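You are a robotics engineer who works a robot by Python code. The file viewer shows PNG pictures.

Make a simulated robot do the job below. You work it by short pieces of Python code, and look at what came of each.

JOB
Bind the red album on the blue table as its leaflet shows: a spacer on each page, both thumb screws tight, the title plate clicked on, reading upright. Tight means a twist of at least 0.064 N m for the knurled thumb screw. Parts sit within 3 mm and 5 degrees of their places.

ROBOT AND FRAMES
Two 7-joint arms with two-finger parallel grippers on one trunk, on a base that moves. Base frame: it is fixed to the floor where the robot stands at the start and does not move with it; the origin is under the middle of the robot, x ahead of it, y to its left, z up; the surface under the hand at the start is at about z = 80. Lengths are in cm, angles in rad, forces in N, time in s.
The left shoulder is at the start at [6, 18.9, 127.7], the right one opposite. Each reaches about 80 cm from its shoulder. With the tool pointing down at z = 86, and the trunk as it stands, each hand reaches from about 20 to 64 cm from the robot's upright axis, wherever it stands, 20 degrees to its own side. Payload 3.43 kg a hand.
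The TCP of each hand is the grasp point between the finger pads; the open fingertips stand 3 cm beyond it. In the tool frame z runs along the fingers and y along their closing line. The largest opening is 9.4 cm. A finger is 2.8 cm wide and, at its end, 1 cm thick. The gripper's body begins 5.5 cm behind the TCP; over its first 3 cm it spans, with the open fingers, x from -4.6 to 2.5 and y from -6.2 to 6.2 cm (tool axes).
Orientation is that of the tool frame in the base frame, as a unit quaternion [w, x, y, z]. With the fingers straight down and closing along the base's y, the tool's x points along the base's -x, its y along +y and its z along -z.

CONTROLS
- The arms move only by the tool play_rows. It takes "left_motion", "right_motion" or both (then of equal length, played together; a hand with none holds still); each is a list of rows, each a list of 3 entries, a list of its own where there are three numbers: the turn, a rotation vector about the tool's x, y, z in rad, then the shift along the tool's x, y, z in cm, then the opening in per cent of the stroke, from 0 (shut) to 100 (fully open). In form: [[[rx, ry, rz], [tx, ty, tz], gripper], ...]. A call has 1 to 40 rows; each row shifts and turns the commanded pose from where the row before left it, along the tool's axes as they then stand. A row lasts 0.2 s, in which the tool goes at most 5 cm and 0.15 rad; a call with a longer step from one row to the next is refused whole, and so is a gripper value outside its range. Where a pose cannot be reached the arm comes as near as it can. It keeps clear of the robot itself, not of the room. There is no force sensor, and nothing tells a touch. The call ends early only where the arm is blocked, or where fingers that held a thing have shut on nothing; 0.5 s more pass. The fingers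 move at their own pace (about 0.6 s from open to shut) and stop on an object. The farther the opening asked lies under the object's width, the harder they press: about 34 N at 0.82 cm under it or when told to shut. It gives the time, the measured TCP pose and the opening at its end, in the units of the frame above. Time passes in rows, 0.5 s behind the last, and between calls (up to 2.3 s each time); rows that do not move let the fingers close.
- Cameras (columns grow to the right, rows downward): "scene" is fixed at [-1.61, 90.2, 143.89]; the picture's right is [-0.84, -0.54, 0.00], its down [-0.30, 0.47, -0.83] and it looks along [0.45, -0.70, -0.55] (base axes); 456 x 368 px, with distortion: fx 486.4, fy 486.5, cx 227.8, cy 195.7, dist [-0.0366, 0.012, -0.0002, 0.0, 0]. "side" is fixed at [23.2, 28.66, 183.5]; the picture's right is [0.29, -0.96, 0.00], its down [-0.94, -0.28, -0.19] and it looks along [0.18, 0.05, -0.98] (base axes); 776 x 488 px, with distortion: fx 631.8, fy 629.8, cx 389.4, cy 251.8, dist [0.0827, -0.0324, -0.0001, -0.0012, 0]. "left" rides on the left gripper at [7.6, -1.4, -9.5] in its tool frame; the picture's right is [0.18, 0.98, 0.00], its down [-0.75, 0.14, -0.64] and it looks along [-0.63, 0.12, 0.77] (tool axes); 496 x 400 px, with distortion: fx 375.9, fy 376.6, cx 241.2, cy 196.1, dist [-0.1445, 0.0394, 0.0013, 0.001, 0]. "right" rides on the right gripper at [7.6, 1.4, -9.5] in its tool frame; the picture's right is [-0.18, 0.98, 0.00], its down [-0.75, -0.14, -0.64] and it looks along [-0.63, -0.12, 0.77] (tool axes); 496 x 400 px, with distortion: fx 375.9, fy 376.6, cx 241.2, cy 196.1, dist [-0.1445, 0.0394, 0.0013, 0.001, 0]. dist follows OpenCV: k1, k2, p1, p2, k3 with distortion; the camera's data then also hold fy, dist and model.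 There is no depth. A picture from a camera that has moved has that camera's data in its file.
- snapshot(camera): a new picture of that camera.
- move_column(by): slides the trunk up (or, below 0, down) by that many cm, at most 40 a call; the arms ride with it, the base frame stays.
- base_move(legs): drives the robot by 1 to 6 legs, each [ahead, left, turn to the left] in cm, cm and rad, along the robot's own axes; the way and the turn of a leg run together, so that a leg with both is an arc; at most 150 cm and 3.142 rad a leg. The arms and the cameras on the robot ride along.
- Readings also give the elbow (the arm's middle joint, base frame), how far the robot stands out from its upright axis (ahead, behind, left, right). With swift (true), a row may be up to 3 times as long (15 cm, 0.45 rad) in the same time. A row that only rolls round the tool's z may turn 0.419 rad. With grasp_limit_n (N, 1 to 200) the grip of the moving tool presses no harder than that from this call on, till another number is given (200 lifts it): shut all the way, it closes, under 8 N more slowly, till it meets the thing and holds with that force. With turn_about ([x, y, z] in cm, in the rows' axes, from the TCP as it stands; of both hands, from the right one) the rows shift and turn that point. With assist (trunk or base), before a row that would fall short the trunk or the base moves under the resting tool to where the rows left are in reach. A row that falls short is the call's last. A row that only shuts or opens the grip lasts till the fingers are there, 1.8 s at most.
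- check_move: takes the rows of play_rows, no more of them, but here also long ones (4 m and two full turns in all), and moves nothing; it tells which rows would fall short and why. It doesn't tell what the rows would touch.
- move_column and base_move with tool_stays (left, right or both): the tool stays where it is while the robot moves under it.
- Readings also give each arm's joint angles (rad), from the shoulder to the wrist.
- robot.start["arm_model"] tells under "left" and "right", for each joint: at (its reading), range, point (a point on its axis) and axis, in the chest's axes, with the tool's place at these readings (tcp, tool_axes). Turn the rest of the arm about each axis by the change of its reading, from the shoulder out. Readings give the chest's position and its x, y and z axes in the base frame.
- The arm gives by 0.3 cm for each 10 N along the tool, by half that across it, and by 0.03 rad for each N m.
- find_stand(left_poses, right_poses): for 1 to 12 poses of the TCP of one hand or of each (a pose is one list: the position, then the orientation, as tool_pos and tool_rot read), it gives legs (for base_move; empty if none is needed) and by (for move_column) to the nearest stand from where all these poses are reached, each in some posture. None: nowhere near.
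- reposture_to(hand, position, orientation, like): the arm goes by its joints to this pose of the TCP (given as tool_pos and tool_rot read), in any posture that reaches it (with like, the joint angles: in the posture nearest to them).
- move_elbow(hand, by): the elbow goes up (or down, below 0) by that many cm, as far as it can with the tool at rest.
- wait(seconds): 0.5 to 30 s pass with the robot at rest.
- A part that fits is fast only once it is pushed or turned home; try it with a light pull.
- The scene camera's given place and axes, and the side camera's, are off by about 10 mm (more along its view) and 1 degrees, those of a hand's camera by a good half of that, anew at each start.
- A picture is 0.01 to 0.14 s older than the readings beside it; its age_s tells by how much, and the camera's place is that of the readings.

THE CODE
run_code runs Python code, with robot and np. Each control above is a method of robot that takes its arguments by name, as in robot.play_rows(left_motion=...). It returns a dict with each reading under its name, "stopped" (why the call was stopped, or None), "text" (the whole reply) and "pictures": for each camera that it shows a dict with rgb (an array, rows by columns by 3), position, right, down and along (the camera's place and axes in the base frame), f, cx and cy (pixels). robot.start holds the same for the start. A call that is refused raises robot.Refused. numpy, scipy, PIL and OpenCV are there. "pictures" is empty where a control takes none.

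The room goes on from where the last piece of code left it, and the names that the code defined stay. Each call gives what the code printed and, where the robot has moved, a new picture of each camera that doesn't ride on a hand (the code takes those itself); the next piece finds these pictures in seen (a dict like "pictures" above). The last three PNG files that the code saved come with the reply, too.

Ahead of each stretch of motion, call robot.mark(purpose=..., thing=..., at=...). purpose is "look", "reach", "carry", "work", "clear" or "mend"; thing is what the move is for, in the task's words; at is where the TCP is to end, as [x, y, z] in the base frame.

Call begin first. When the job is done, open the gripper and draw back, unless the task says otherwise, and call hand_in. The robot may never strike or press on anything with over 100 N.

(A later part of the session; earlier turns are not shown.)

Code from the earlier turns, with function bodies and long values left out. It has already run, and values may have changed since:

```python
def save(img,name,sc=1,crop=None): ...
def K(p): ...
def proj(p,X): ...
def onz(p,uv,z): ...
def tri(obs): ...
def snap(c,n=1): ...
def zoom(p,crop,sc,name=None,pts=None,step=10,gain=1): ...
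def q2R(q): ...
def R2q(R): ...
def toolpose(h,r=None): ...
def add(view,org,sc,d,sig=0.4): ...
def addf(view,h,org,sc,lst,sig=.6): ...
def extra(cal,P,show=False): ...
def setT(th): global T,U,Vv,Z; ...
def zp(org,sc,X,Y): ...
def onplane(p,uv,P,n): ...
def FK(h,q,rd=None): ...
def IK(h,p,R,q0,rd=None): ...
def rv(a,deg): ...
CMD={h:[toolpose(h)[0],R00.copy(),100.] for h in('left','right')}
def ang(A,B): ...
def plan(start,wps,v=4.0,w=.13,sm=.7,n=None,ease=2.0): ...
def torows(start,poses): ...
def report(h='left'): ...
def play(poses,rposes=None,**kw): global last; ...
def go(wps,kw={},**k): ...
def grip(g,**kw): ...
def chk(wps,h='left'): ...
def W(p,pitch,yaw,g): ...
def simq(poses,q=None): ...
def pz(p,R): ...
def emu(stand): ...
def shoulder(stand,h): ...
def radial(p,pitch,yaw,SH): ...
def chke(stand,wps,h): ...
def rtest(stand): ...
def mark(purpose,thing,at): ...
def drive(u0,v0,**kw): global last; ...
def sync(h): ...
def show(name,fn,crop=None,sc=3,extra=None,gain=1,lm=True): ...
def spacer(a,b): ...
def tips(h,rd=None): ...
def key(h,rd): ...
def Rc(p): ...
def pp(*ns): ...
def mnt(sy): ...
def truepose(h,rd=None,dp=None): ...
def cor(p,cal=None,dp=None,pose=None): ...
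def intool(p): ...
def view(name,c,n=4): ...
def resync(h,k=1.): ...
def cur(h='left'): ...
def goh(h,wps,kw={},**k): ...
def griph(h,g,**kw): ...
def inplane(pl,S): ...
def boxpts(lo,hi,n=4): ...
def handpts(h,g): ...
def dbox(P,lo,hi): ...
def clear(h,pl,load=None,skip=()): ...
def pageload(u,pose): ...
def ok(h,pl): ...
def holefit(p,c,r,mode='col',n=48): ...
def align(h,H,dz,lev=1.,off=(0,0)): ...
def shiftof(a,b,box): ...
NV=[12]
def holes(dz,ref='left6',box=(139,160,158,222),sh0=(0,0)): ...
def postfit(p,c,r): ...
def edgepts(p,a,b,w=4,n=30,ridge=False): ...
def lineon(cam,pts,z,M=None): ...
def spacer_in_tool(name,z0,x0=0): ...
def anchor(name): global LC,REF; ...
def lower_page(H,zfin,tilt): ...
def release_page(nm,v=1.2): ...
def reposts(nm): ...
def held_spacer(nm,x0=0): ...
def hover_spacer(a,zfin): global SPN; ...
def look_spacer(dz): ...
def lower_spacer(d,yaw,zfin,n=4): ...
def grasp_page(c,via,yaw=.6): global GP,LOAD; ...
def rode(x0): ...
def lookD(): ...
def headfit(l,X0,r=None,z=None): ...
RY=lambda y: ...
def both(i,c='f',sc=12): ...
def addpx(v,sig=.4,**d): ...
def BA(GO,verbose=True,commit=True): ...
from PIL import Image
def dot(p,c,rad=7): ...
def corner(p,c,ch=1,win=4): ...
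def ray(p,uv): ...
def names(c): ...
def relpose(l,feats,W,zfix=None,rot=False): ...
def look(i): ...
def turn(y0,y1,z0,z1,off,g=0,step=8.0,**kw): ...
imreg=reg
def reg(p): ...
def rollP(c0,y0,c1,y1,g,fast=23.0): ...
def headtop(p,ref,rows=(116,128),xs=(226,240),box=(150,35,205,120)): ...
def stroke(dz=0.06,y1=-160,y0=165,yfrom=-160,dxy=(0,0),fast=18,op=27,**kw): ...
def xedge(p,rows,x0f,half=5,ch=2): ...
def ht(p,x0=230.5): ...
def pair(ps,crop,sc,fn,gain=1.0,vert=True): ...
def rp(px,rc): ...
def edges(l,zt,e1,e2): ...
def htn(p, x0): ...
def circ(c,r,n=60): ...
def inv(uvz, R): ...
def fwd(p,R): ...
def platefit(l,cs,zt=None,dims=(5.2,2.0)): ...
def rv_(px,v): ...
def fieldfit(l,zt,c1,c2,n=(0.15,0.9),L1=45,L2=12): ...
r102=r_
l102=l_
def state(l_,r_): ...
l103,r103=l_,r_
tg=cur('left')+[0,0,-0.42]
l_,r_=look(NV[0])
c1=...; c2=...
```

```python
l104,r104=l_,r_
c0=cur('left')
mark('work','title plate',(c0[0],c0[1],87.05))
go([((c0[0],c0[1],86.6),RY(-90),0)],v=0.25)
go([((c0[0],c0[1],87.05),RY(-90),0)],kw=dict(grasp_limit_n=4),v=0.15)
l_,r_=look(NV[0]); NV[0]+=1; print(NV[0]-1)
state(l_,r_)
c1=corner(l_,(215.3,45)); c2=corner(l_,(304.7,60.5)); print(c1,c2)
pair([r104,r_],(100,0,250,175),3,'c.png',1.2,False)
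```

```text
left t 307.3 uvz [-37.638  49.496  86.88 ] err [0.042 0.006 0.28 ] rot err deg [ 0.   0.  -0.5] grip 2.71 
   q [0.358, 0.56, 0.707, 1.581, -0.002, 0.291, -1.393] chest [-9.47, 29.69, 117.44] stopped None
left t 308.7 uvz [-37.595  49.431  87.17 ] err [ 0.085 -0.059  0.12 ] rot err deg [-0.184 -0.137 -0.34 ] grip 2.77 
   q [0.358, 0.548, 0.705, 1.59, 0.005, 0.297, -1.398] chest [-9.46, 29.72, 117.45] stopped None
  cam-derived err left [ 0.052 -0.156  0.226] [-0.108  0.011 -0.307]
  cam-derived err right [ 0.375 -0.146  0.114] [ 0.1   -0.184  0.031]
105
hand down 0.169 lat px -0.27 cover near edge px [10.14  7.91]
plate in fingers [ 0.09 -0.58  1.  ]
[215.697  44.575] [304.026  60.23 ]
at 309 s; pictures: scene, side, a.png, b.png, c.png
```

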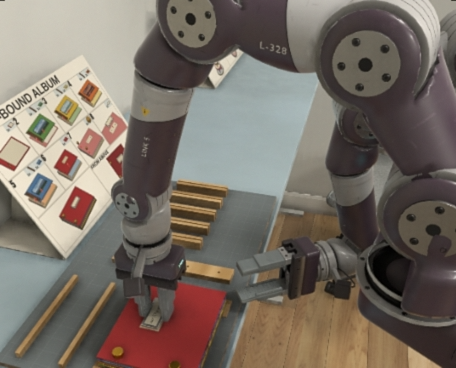

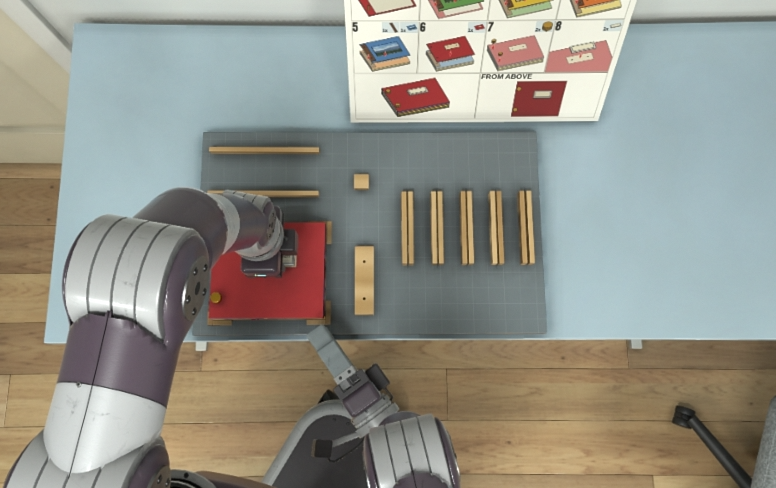

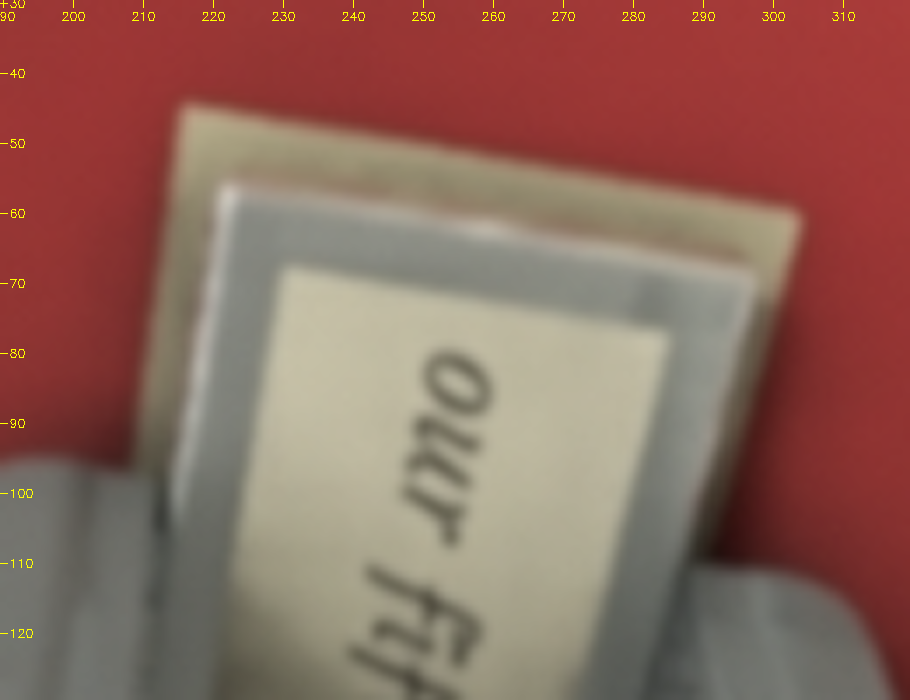

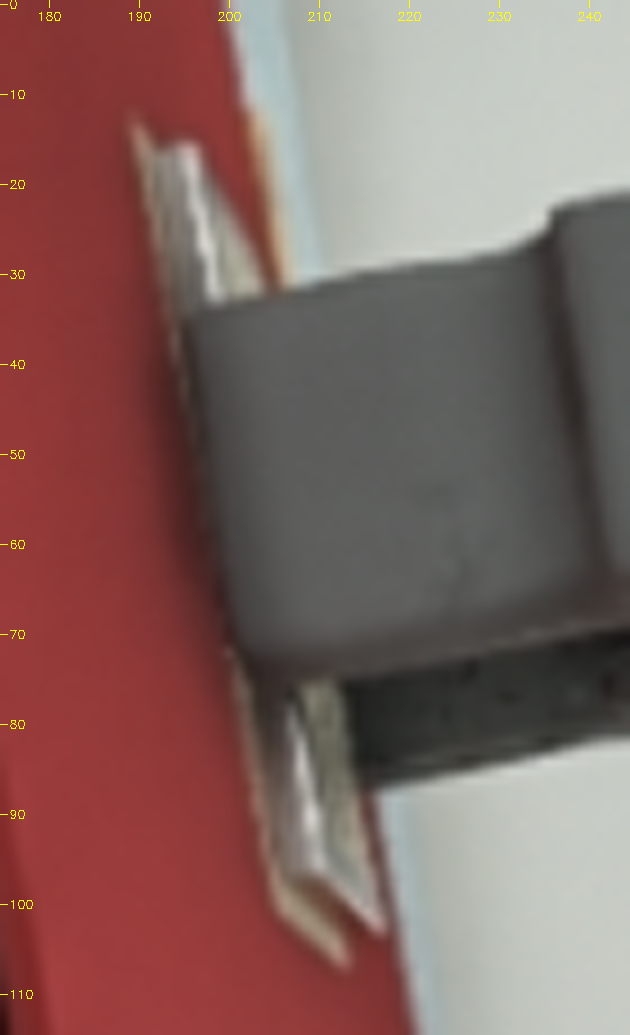

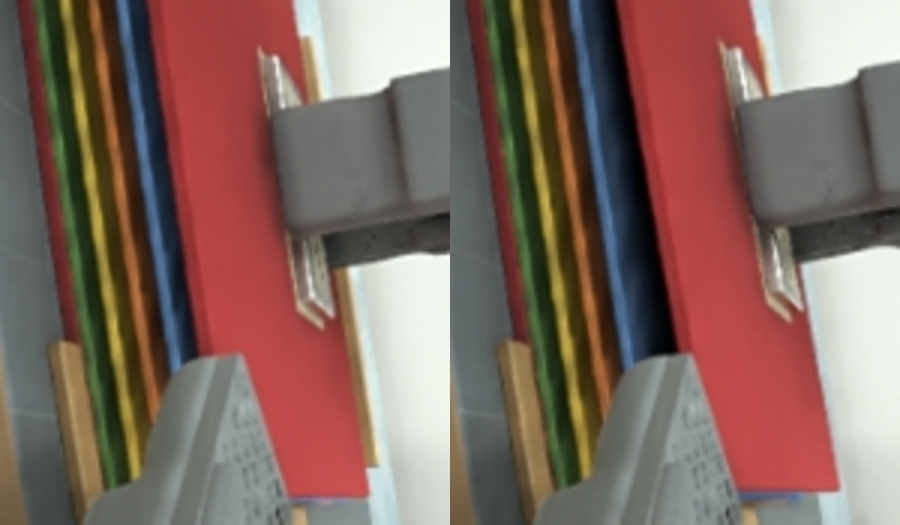

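```python
c0=cur('left'); cr=cur('right'); Rr=CMD['right'][1]
endL=(-52,40,101)
mark('clear','title plate',endL)
go([((c0[0],c0[1],86.6),RY(-90),0)],v=0.15)
grip(42)
l_,r_=look(NV[0]); NV[0]+=1
pl=plan(CMD['left'],[((c0[0],c0[1],91),RY(-90),48),((-42,46.5,98),RY(-85),60),(endL,RY(-80),70)],v=2.5)
er=cr-(Rr[:,2]@T)*6+[0,0,4]
pr=plan(CMD['right'],[(er,Rr,70)],n=len(pl))
print(len(pl),len(pr),er); ok('left',pl); ok('right',pr)
pair([r104,r_],(100,0,250,175),3,'c.png',1.2,False)
```

```text
left t 310.0 uvz [-37.555  49.46   86.98 ] err [ 0.125 -0.03   0.38 ] rot err deg [-0.137  0.184 -0.34 ] grip 2.77 
   q [0.356, 0.56, 0.705, 1.581, -0.005, 0.295, -1.386] chest [-9.47, 29.71, 117.45] stopped None
left t 310.6 uvz [-37.575  49.498  86.97 ] err [0.105 0.008 0.37 ] rot err deg [-0.16   0.023 -0.34 ] grip 3.98 
   q [0.358, 0.562, 0.705, 1.58, -0.003, 0.297, -1.388] chest [-9.47, 29.72, 117.45] stopped None
  cam-derived err left [ 0.131 -0.008  0.248] [-0.176  0.134 -0.307]
  cam-derived err right [ 0.375 -0.146  0.104] [ 0.102 -0.186  0.03 ]
13 13 [-25.921  30.357  91.5  ]
every row is in reach
every row is in reach
at 311 s; pictures: scene, side, c.png
```

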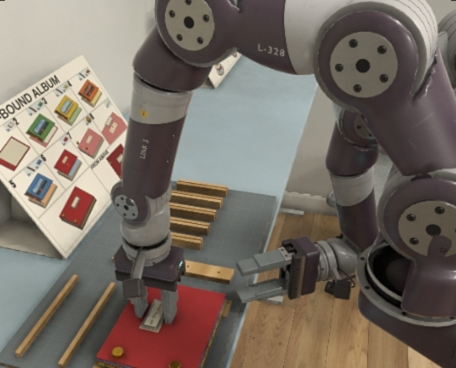

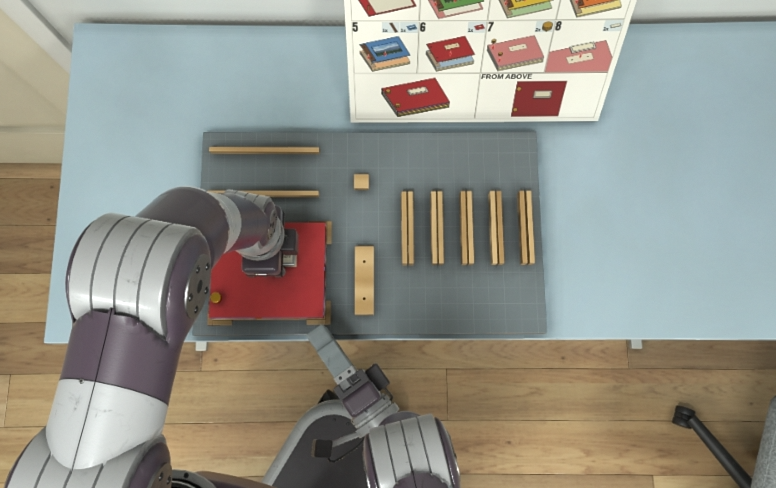

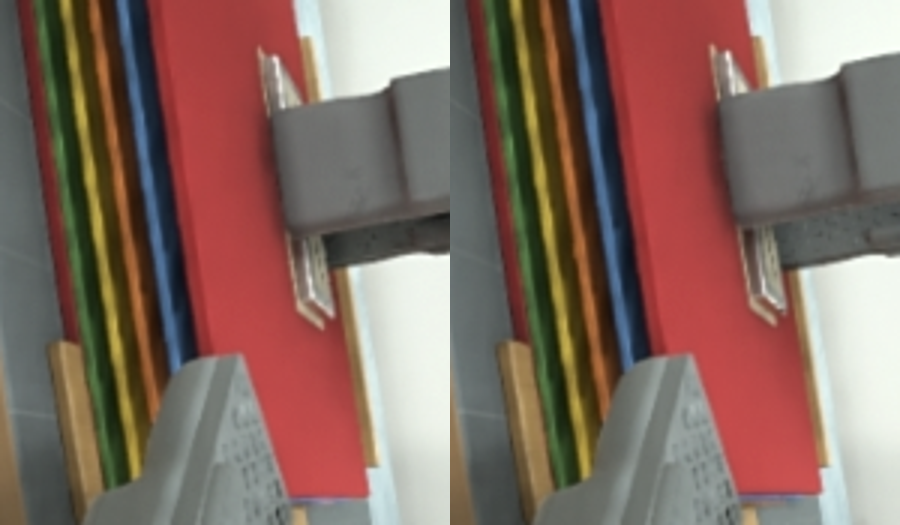

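```python
play(pl,pr)
l_,r_=look(NV[0]); NV[0]+=1
sdp=robot.snapshot(camera='side')['pictures']['side']
zoom(sdp,(190,205,350,335),6,'a.png',step=20)
Image.fromarray(l_['rgb'].astype(np.uint8)).resize((992,800),Image.BICUBIC).save('b.png')
Image.fromarray(r_['rgb'].astype(np.uint8)).resize((992,800),Image.BICUBIC).save('c.png')
```

```text
left t 313.7 uvz [-51.945  40.008 101.18 ] err [0.055 0.008 0.18 ] rot err deg [ 0.162 -0.009 -0.611] grip 6.55 
   q [0.836, -0.033, 0.649, 2.058, 0.003, 0.463, -1.702] chest [-9.46, 29.64, 117.51] stopped None
right t 313.7 uvz [-25.628  30.138  91.62 ] err [ 0.293 -0.219  0.12 ] rot err deg [-0.123 -0.311 -0.161] grip 6.56 
   q [-0.648, 0.908, 1.056, 1.569, -0.543, -1.908, 1.368] chest [-9.46, 29.64, 117.51] stopped None
  cam-derived err left [ 0.066 -0.028  0.083] [ 0.143  0.033 -0.434]
  cam-derived err right [ 0.14  -0.146 -0.035] [-0.132 -0.228 -0.145]
at 314 s; pictures: scene, side, a.png, b.png, c.png
```

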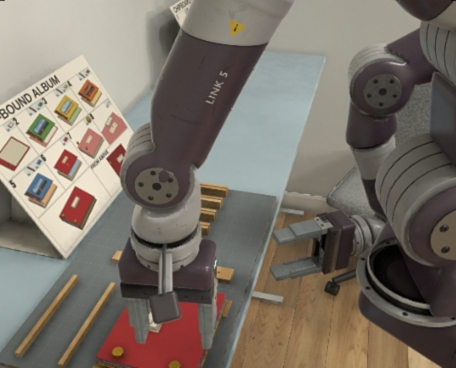

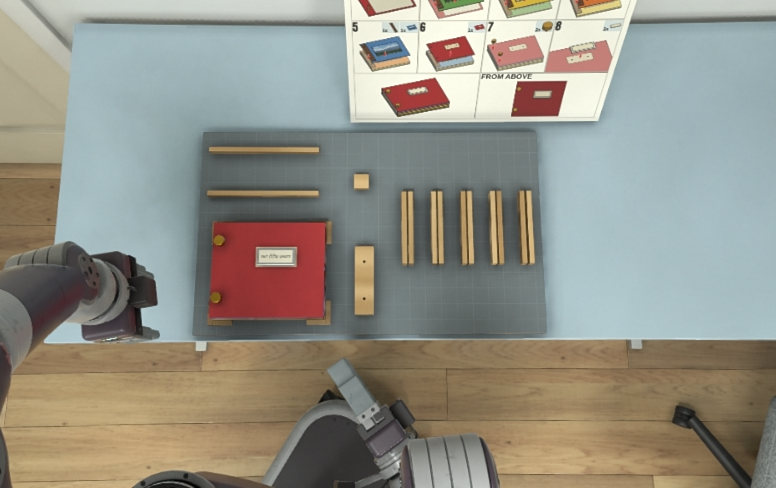

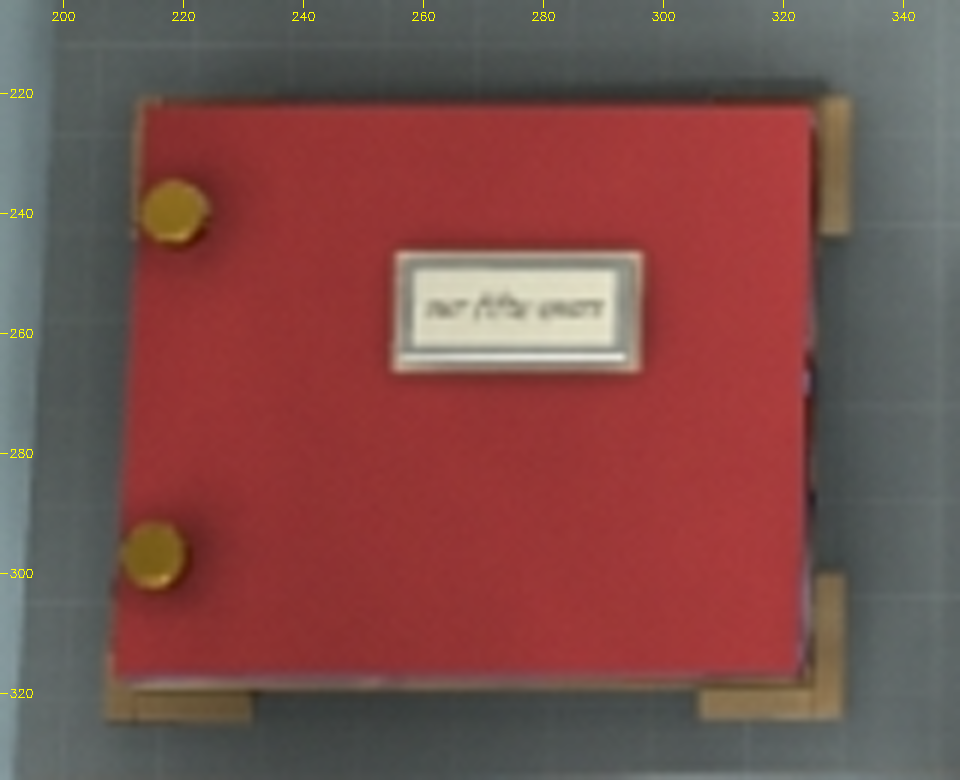

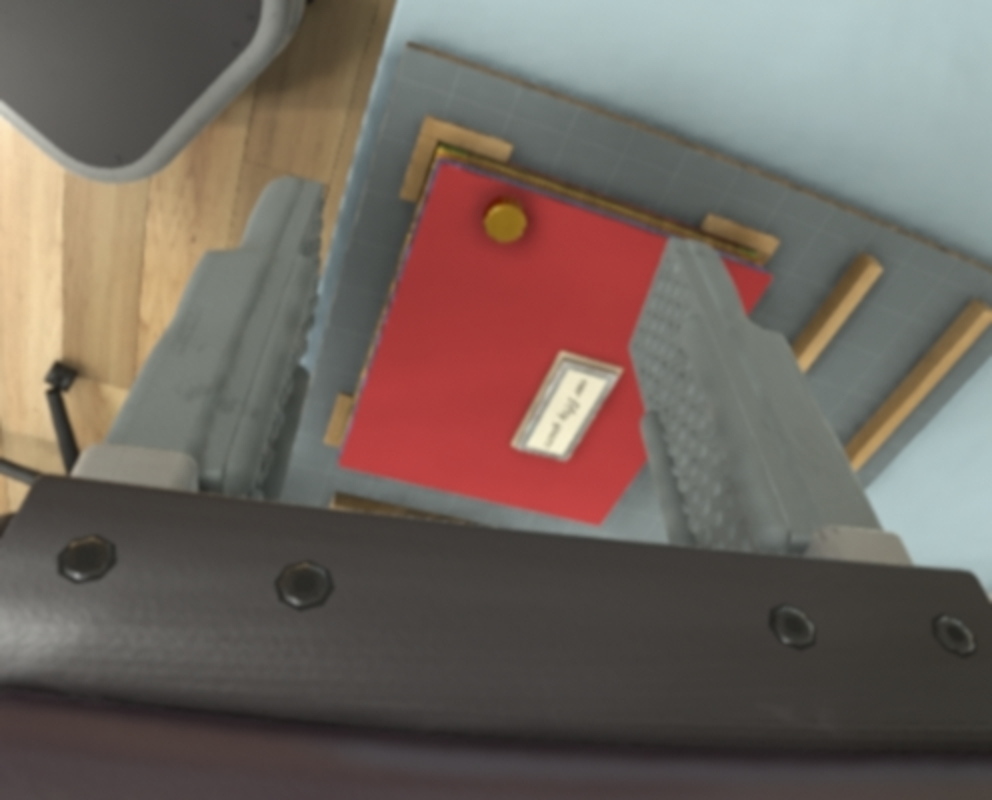

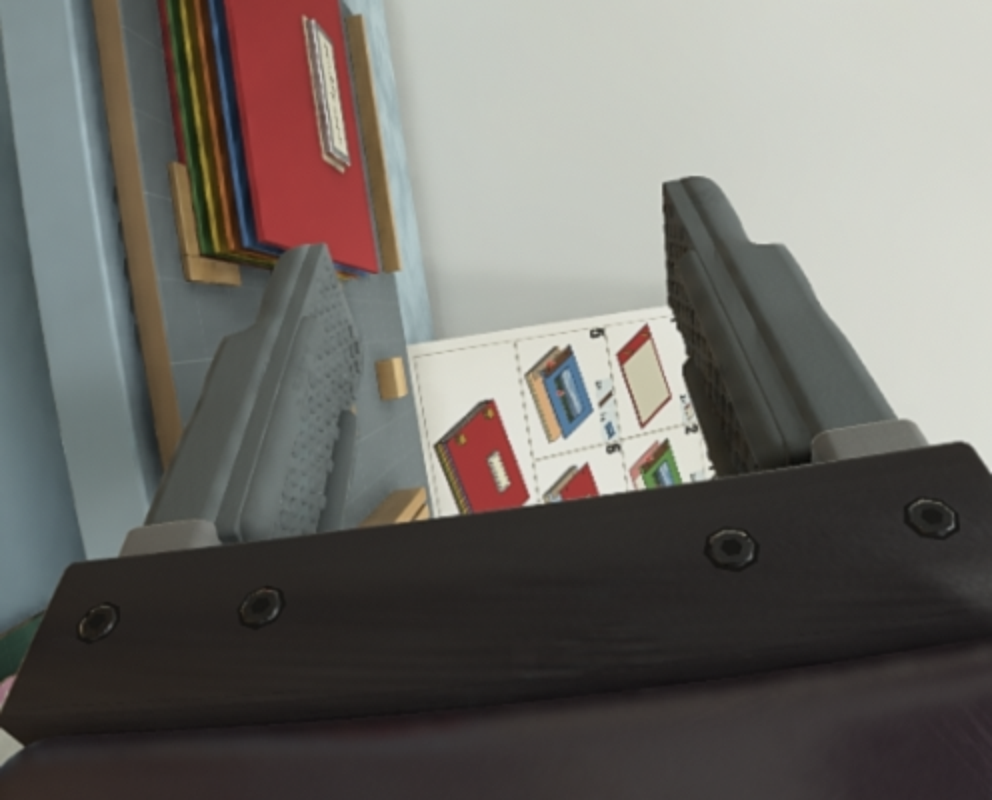

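Request:
hand_in()

```text
Handed in.
```

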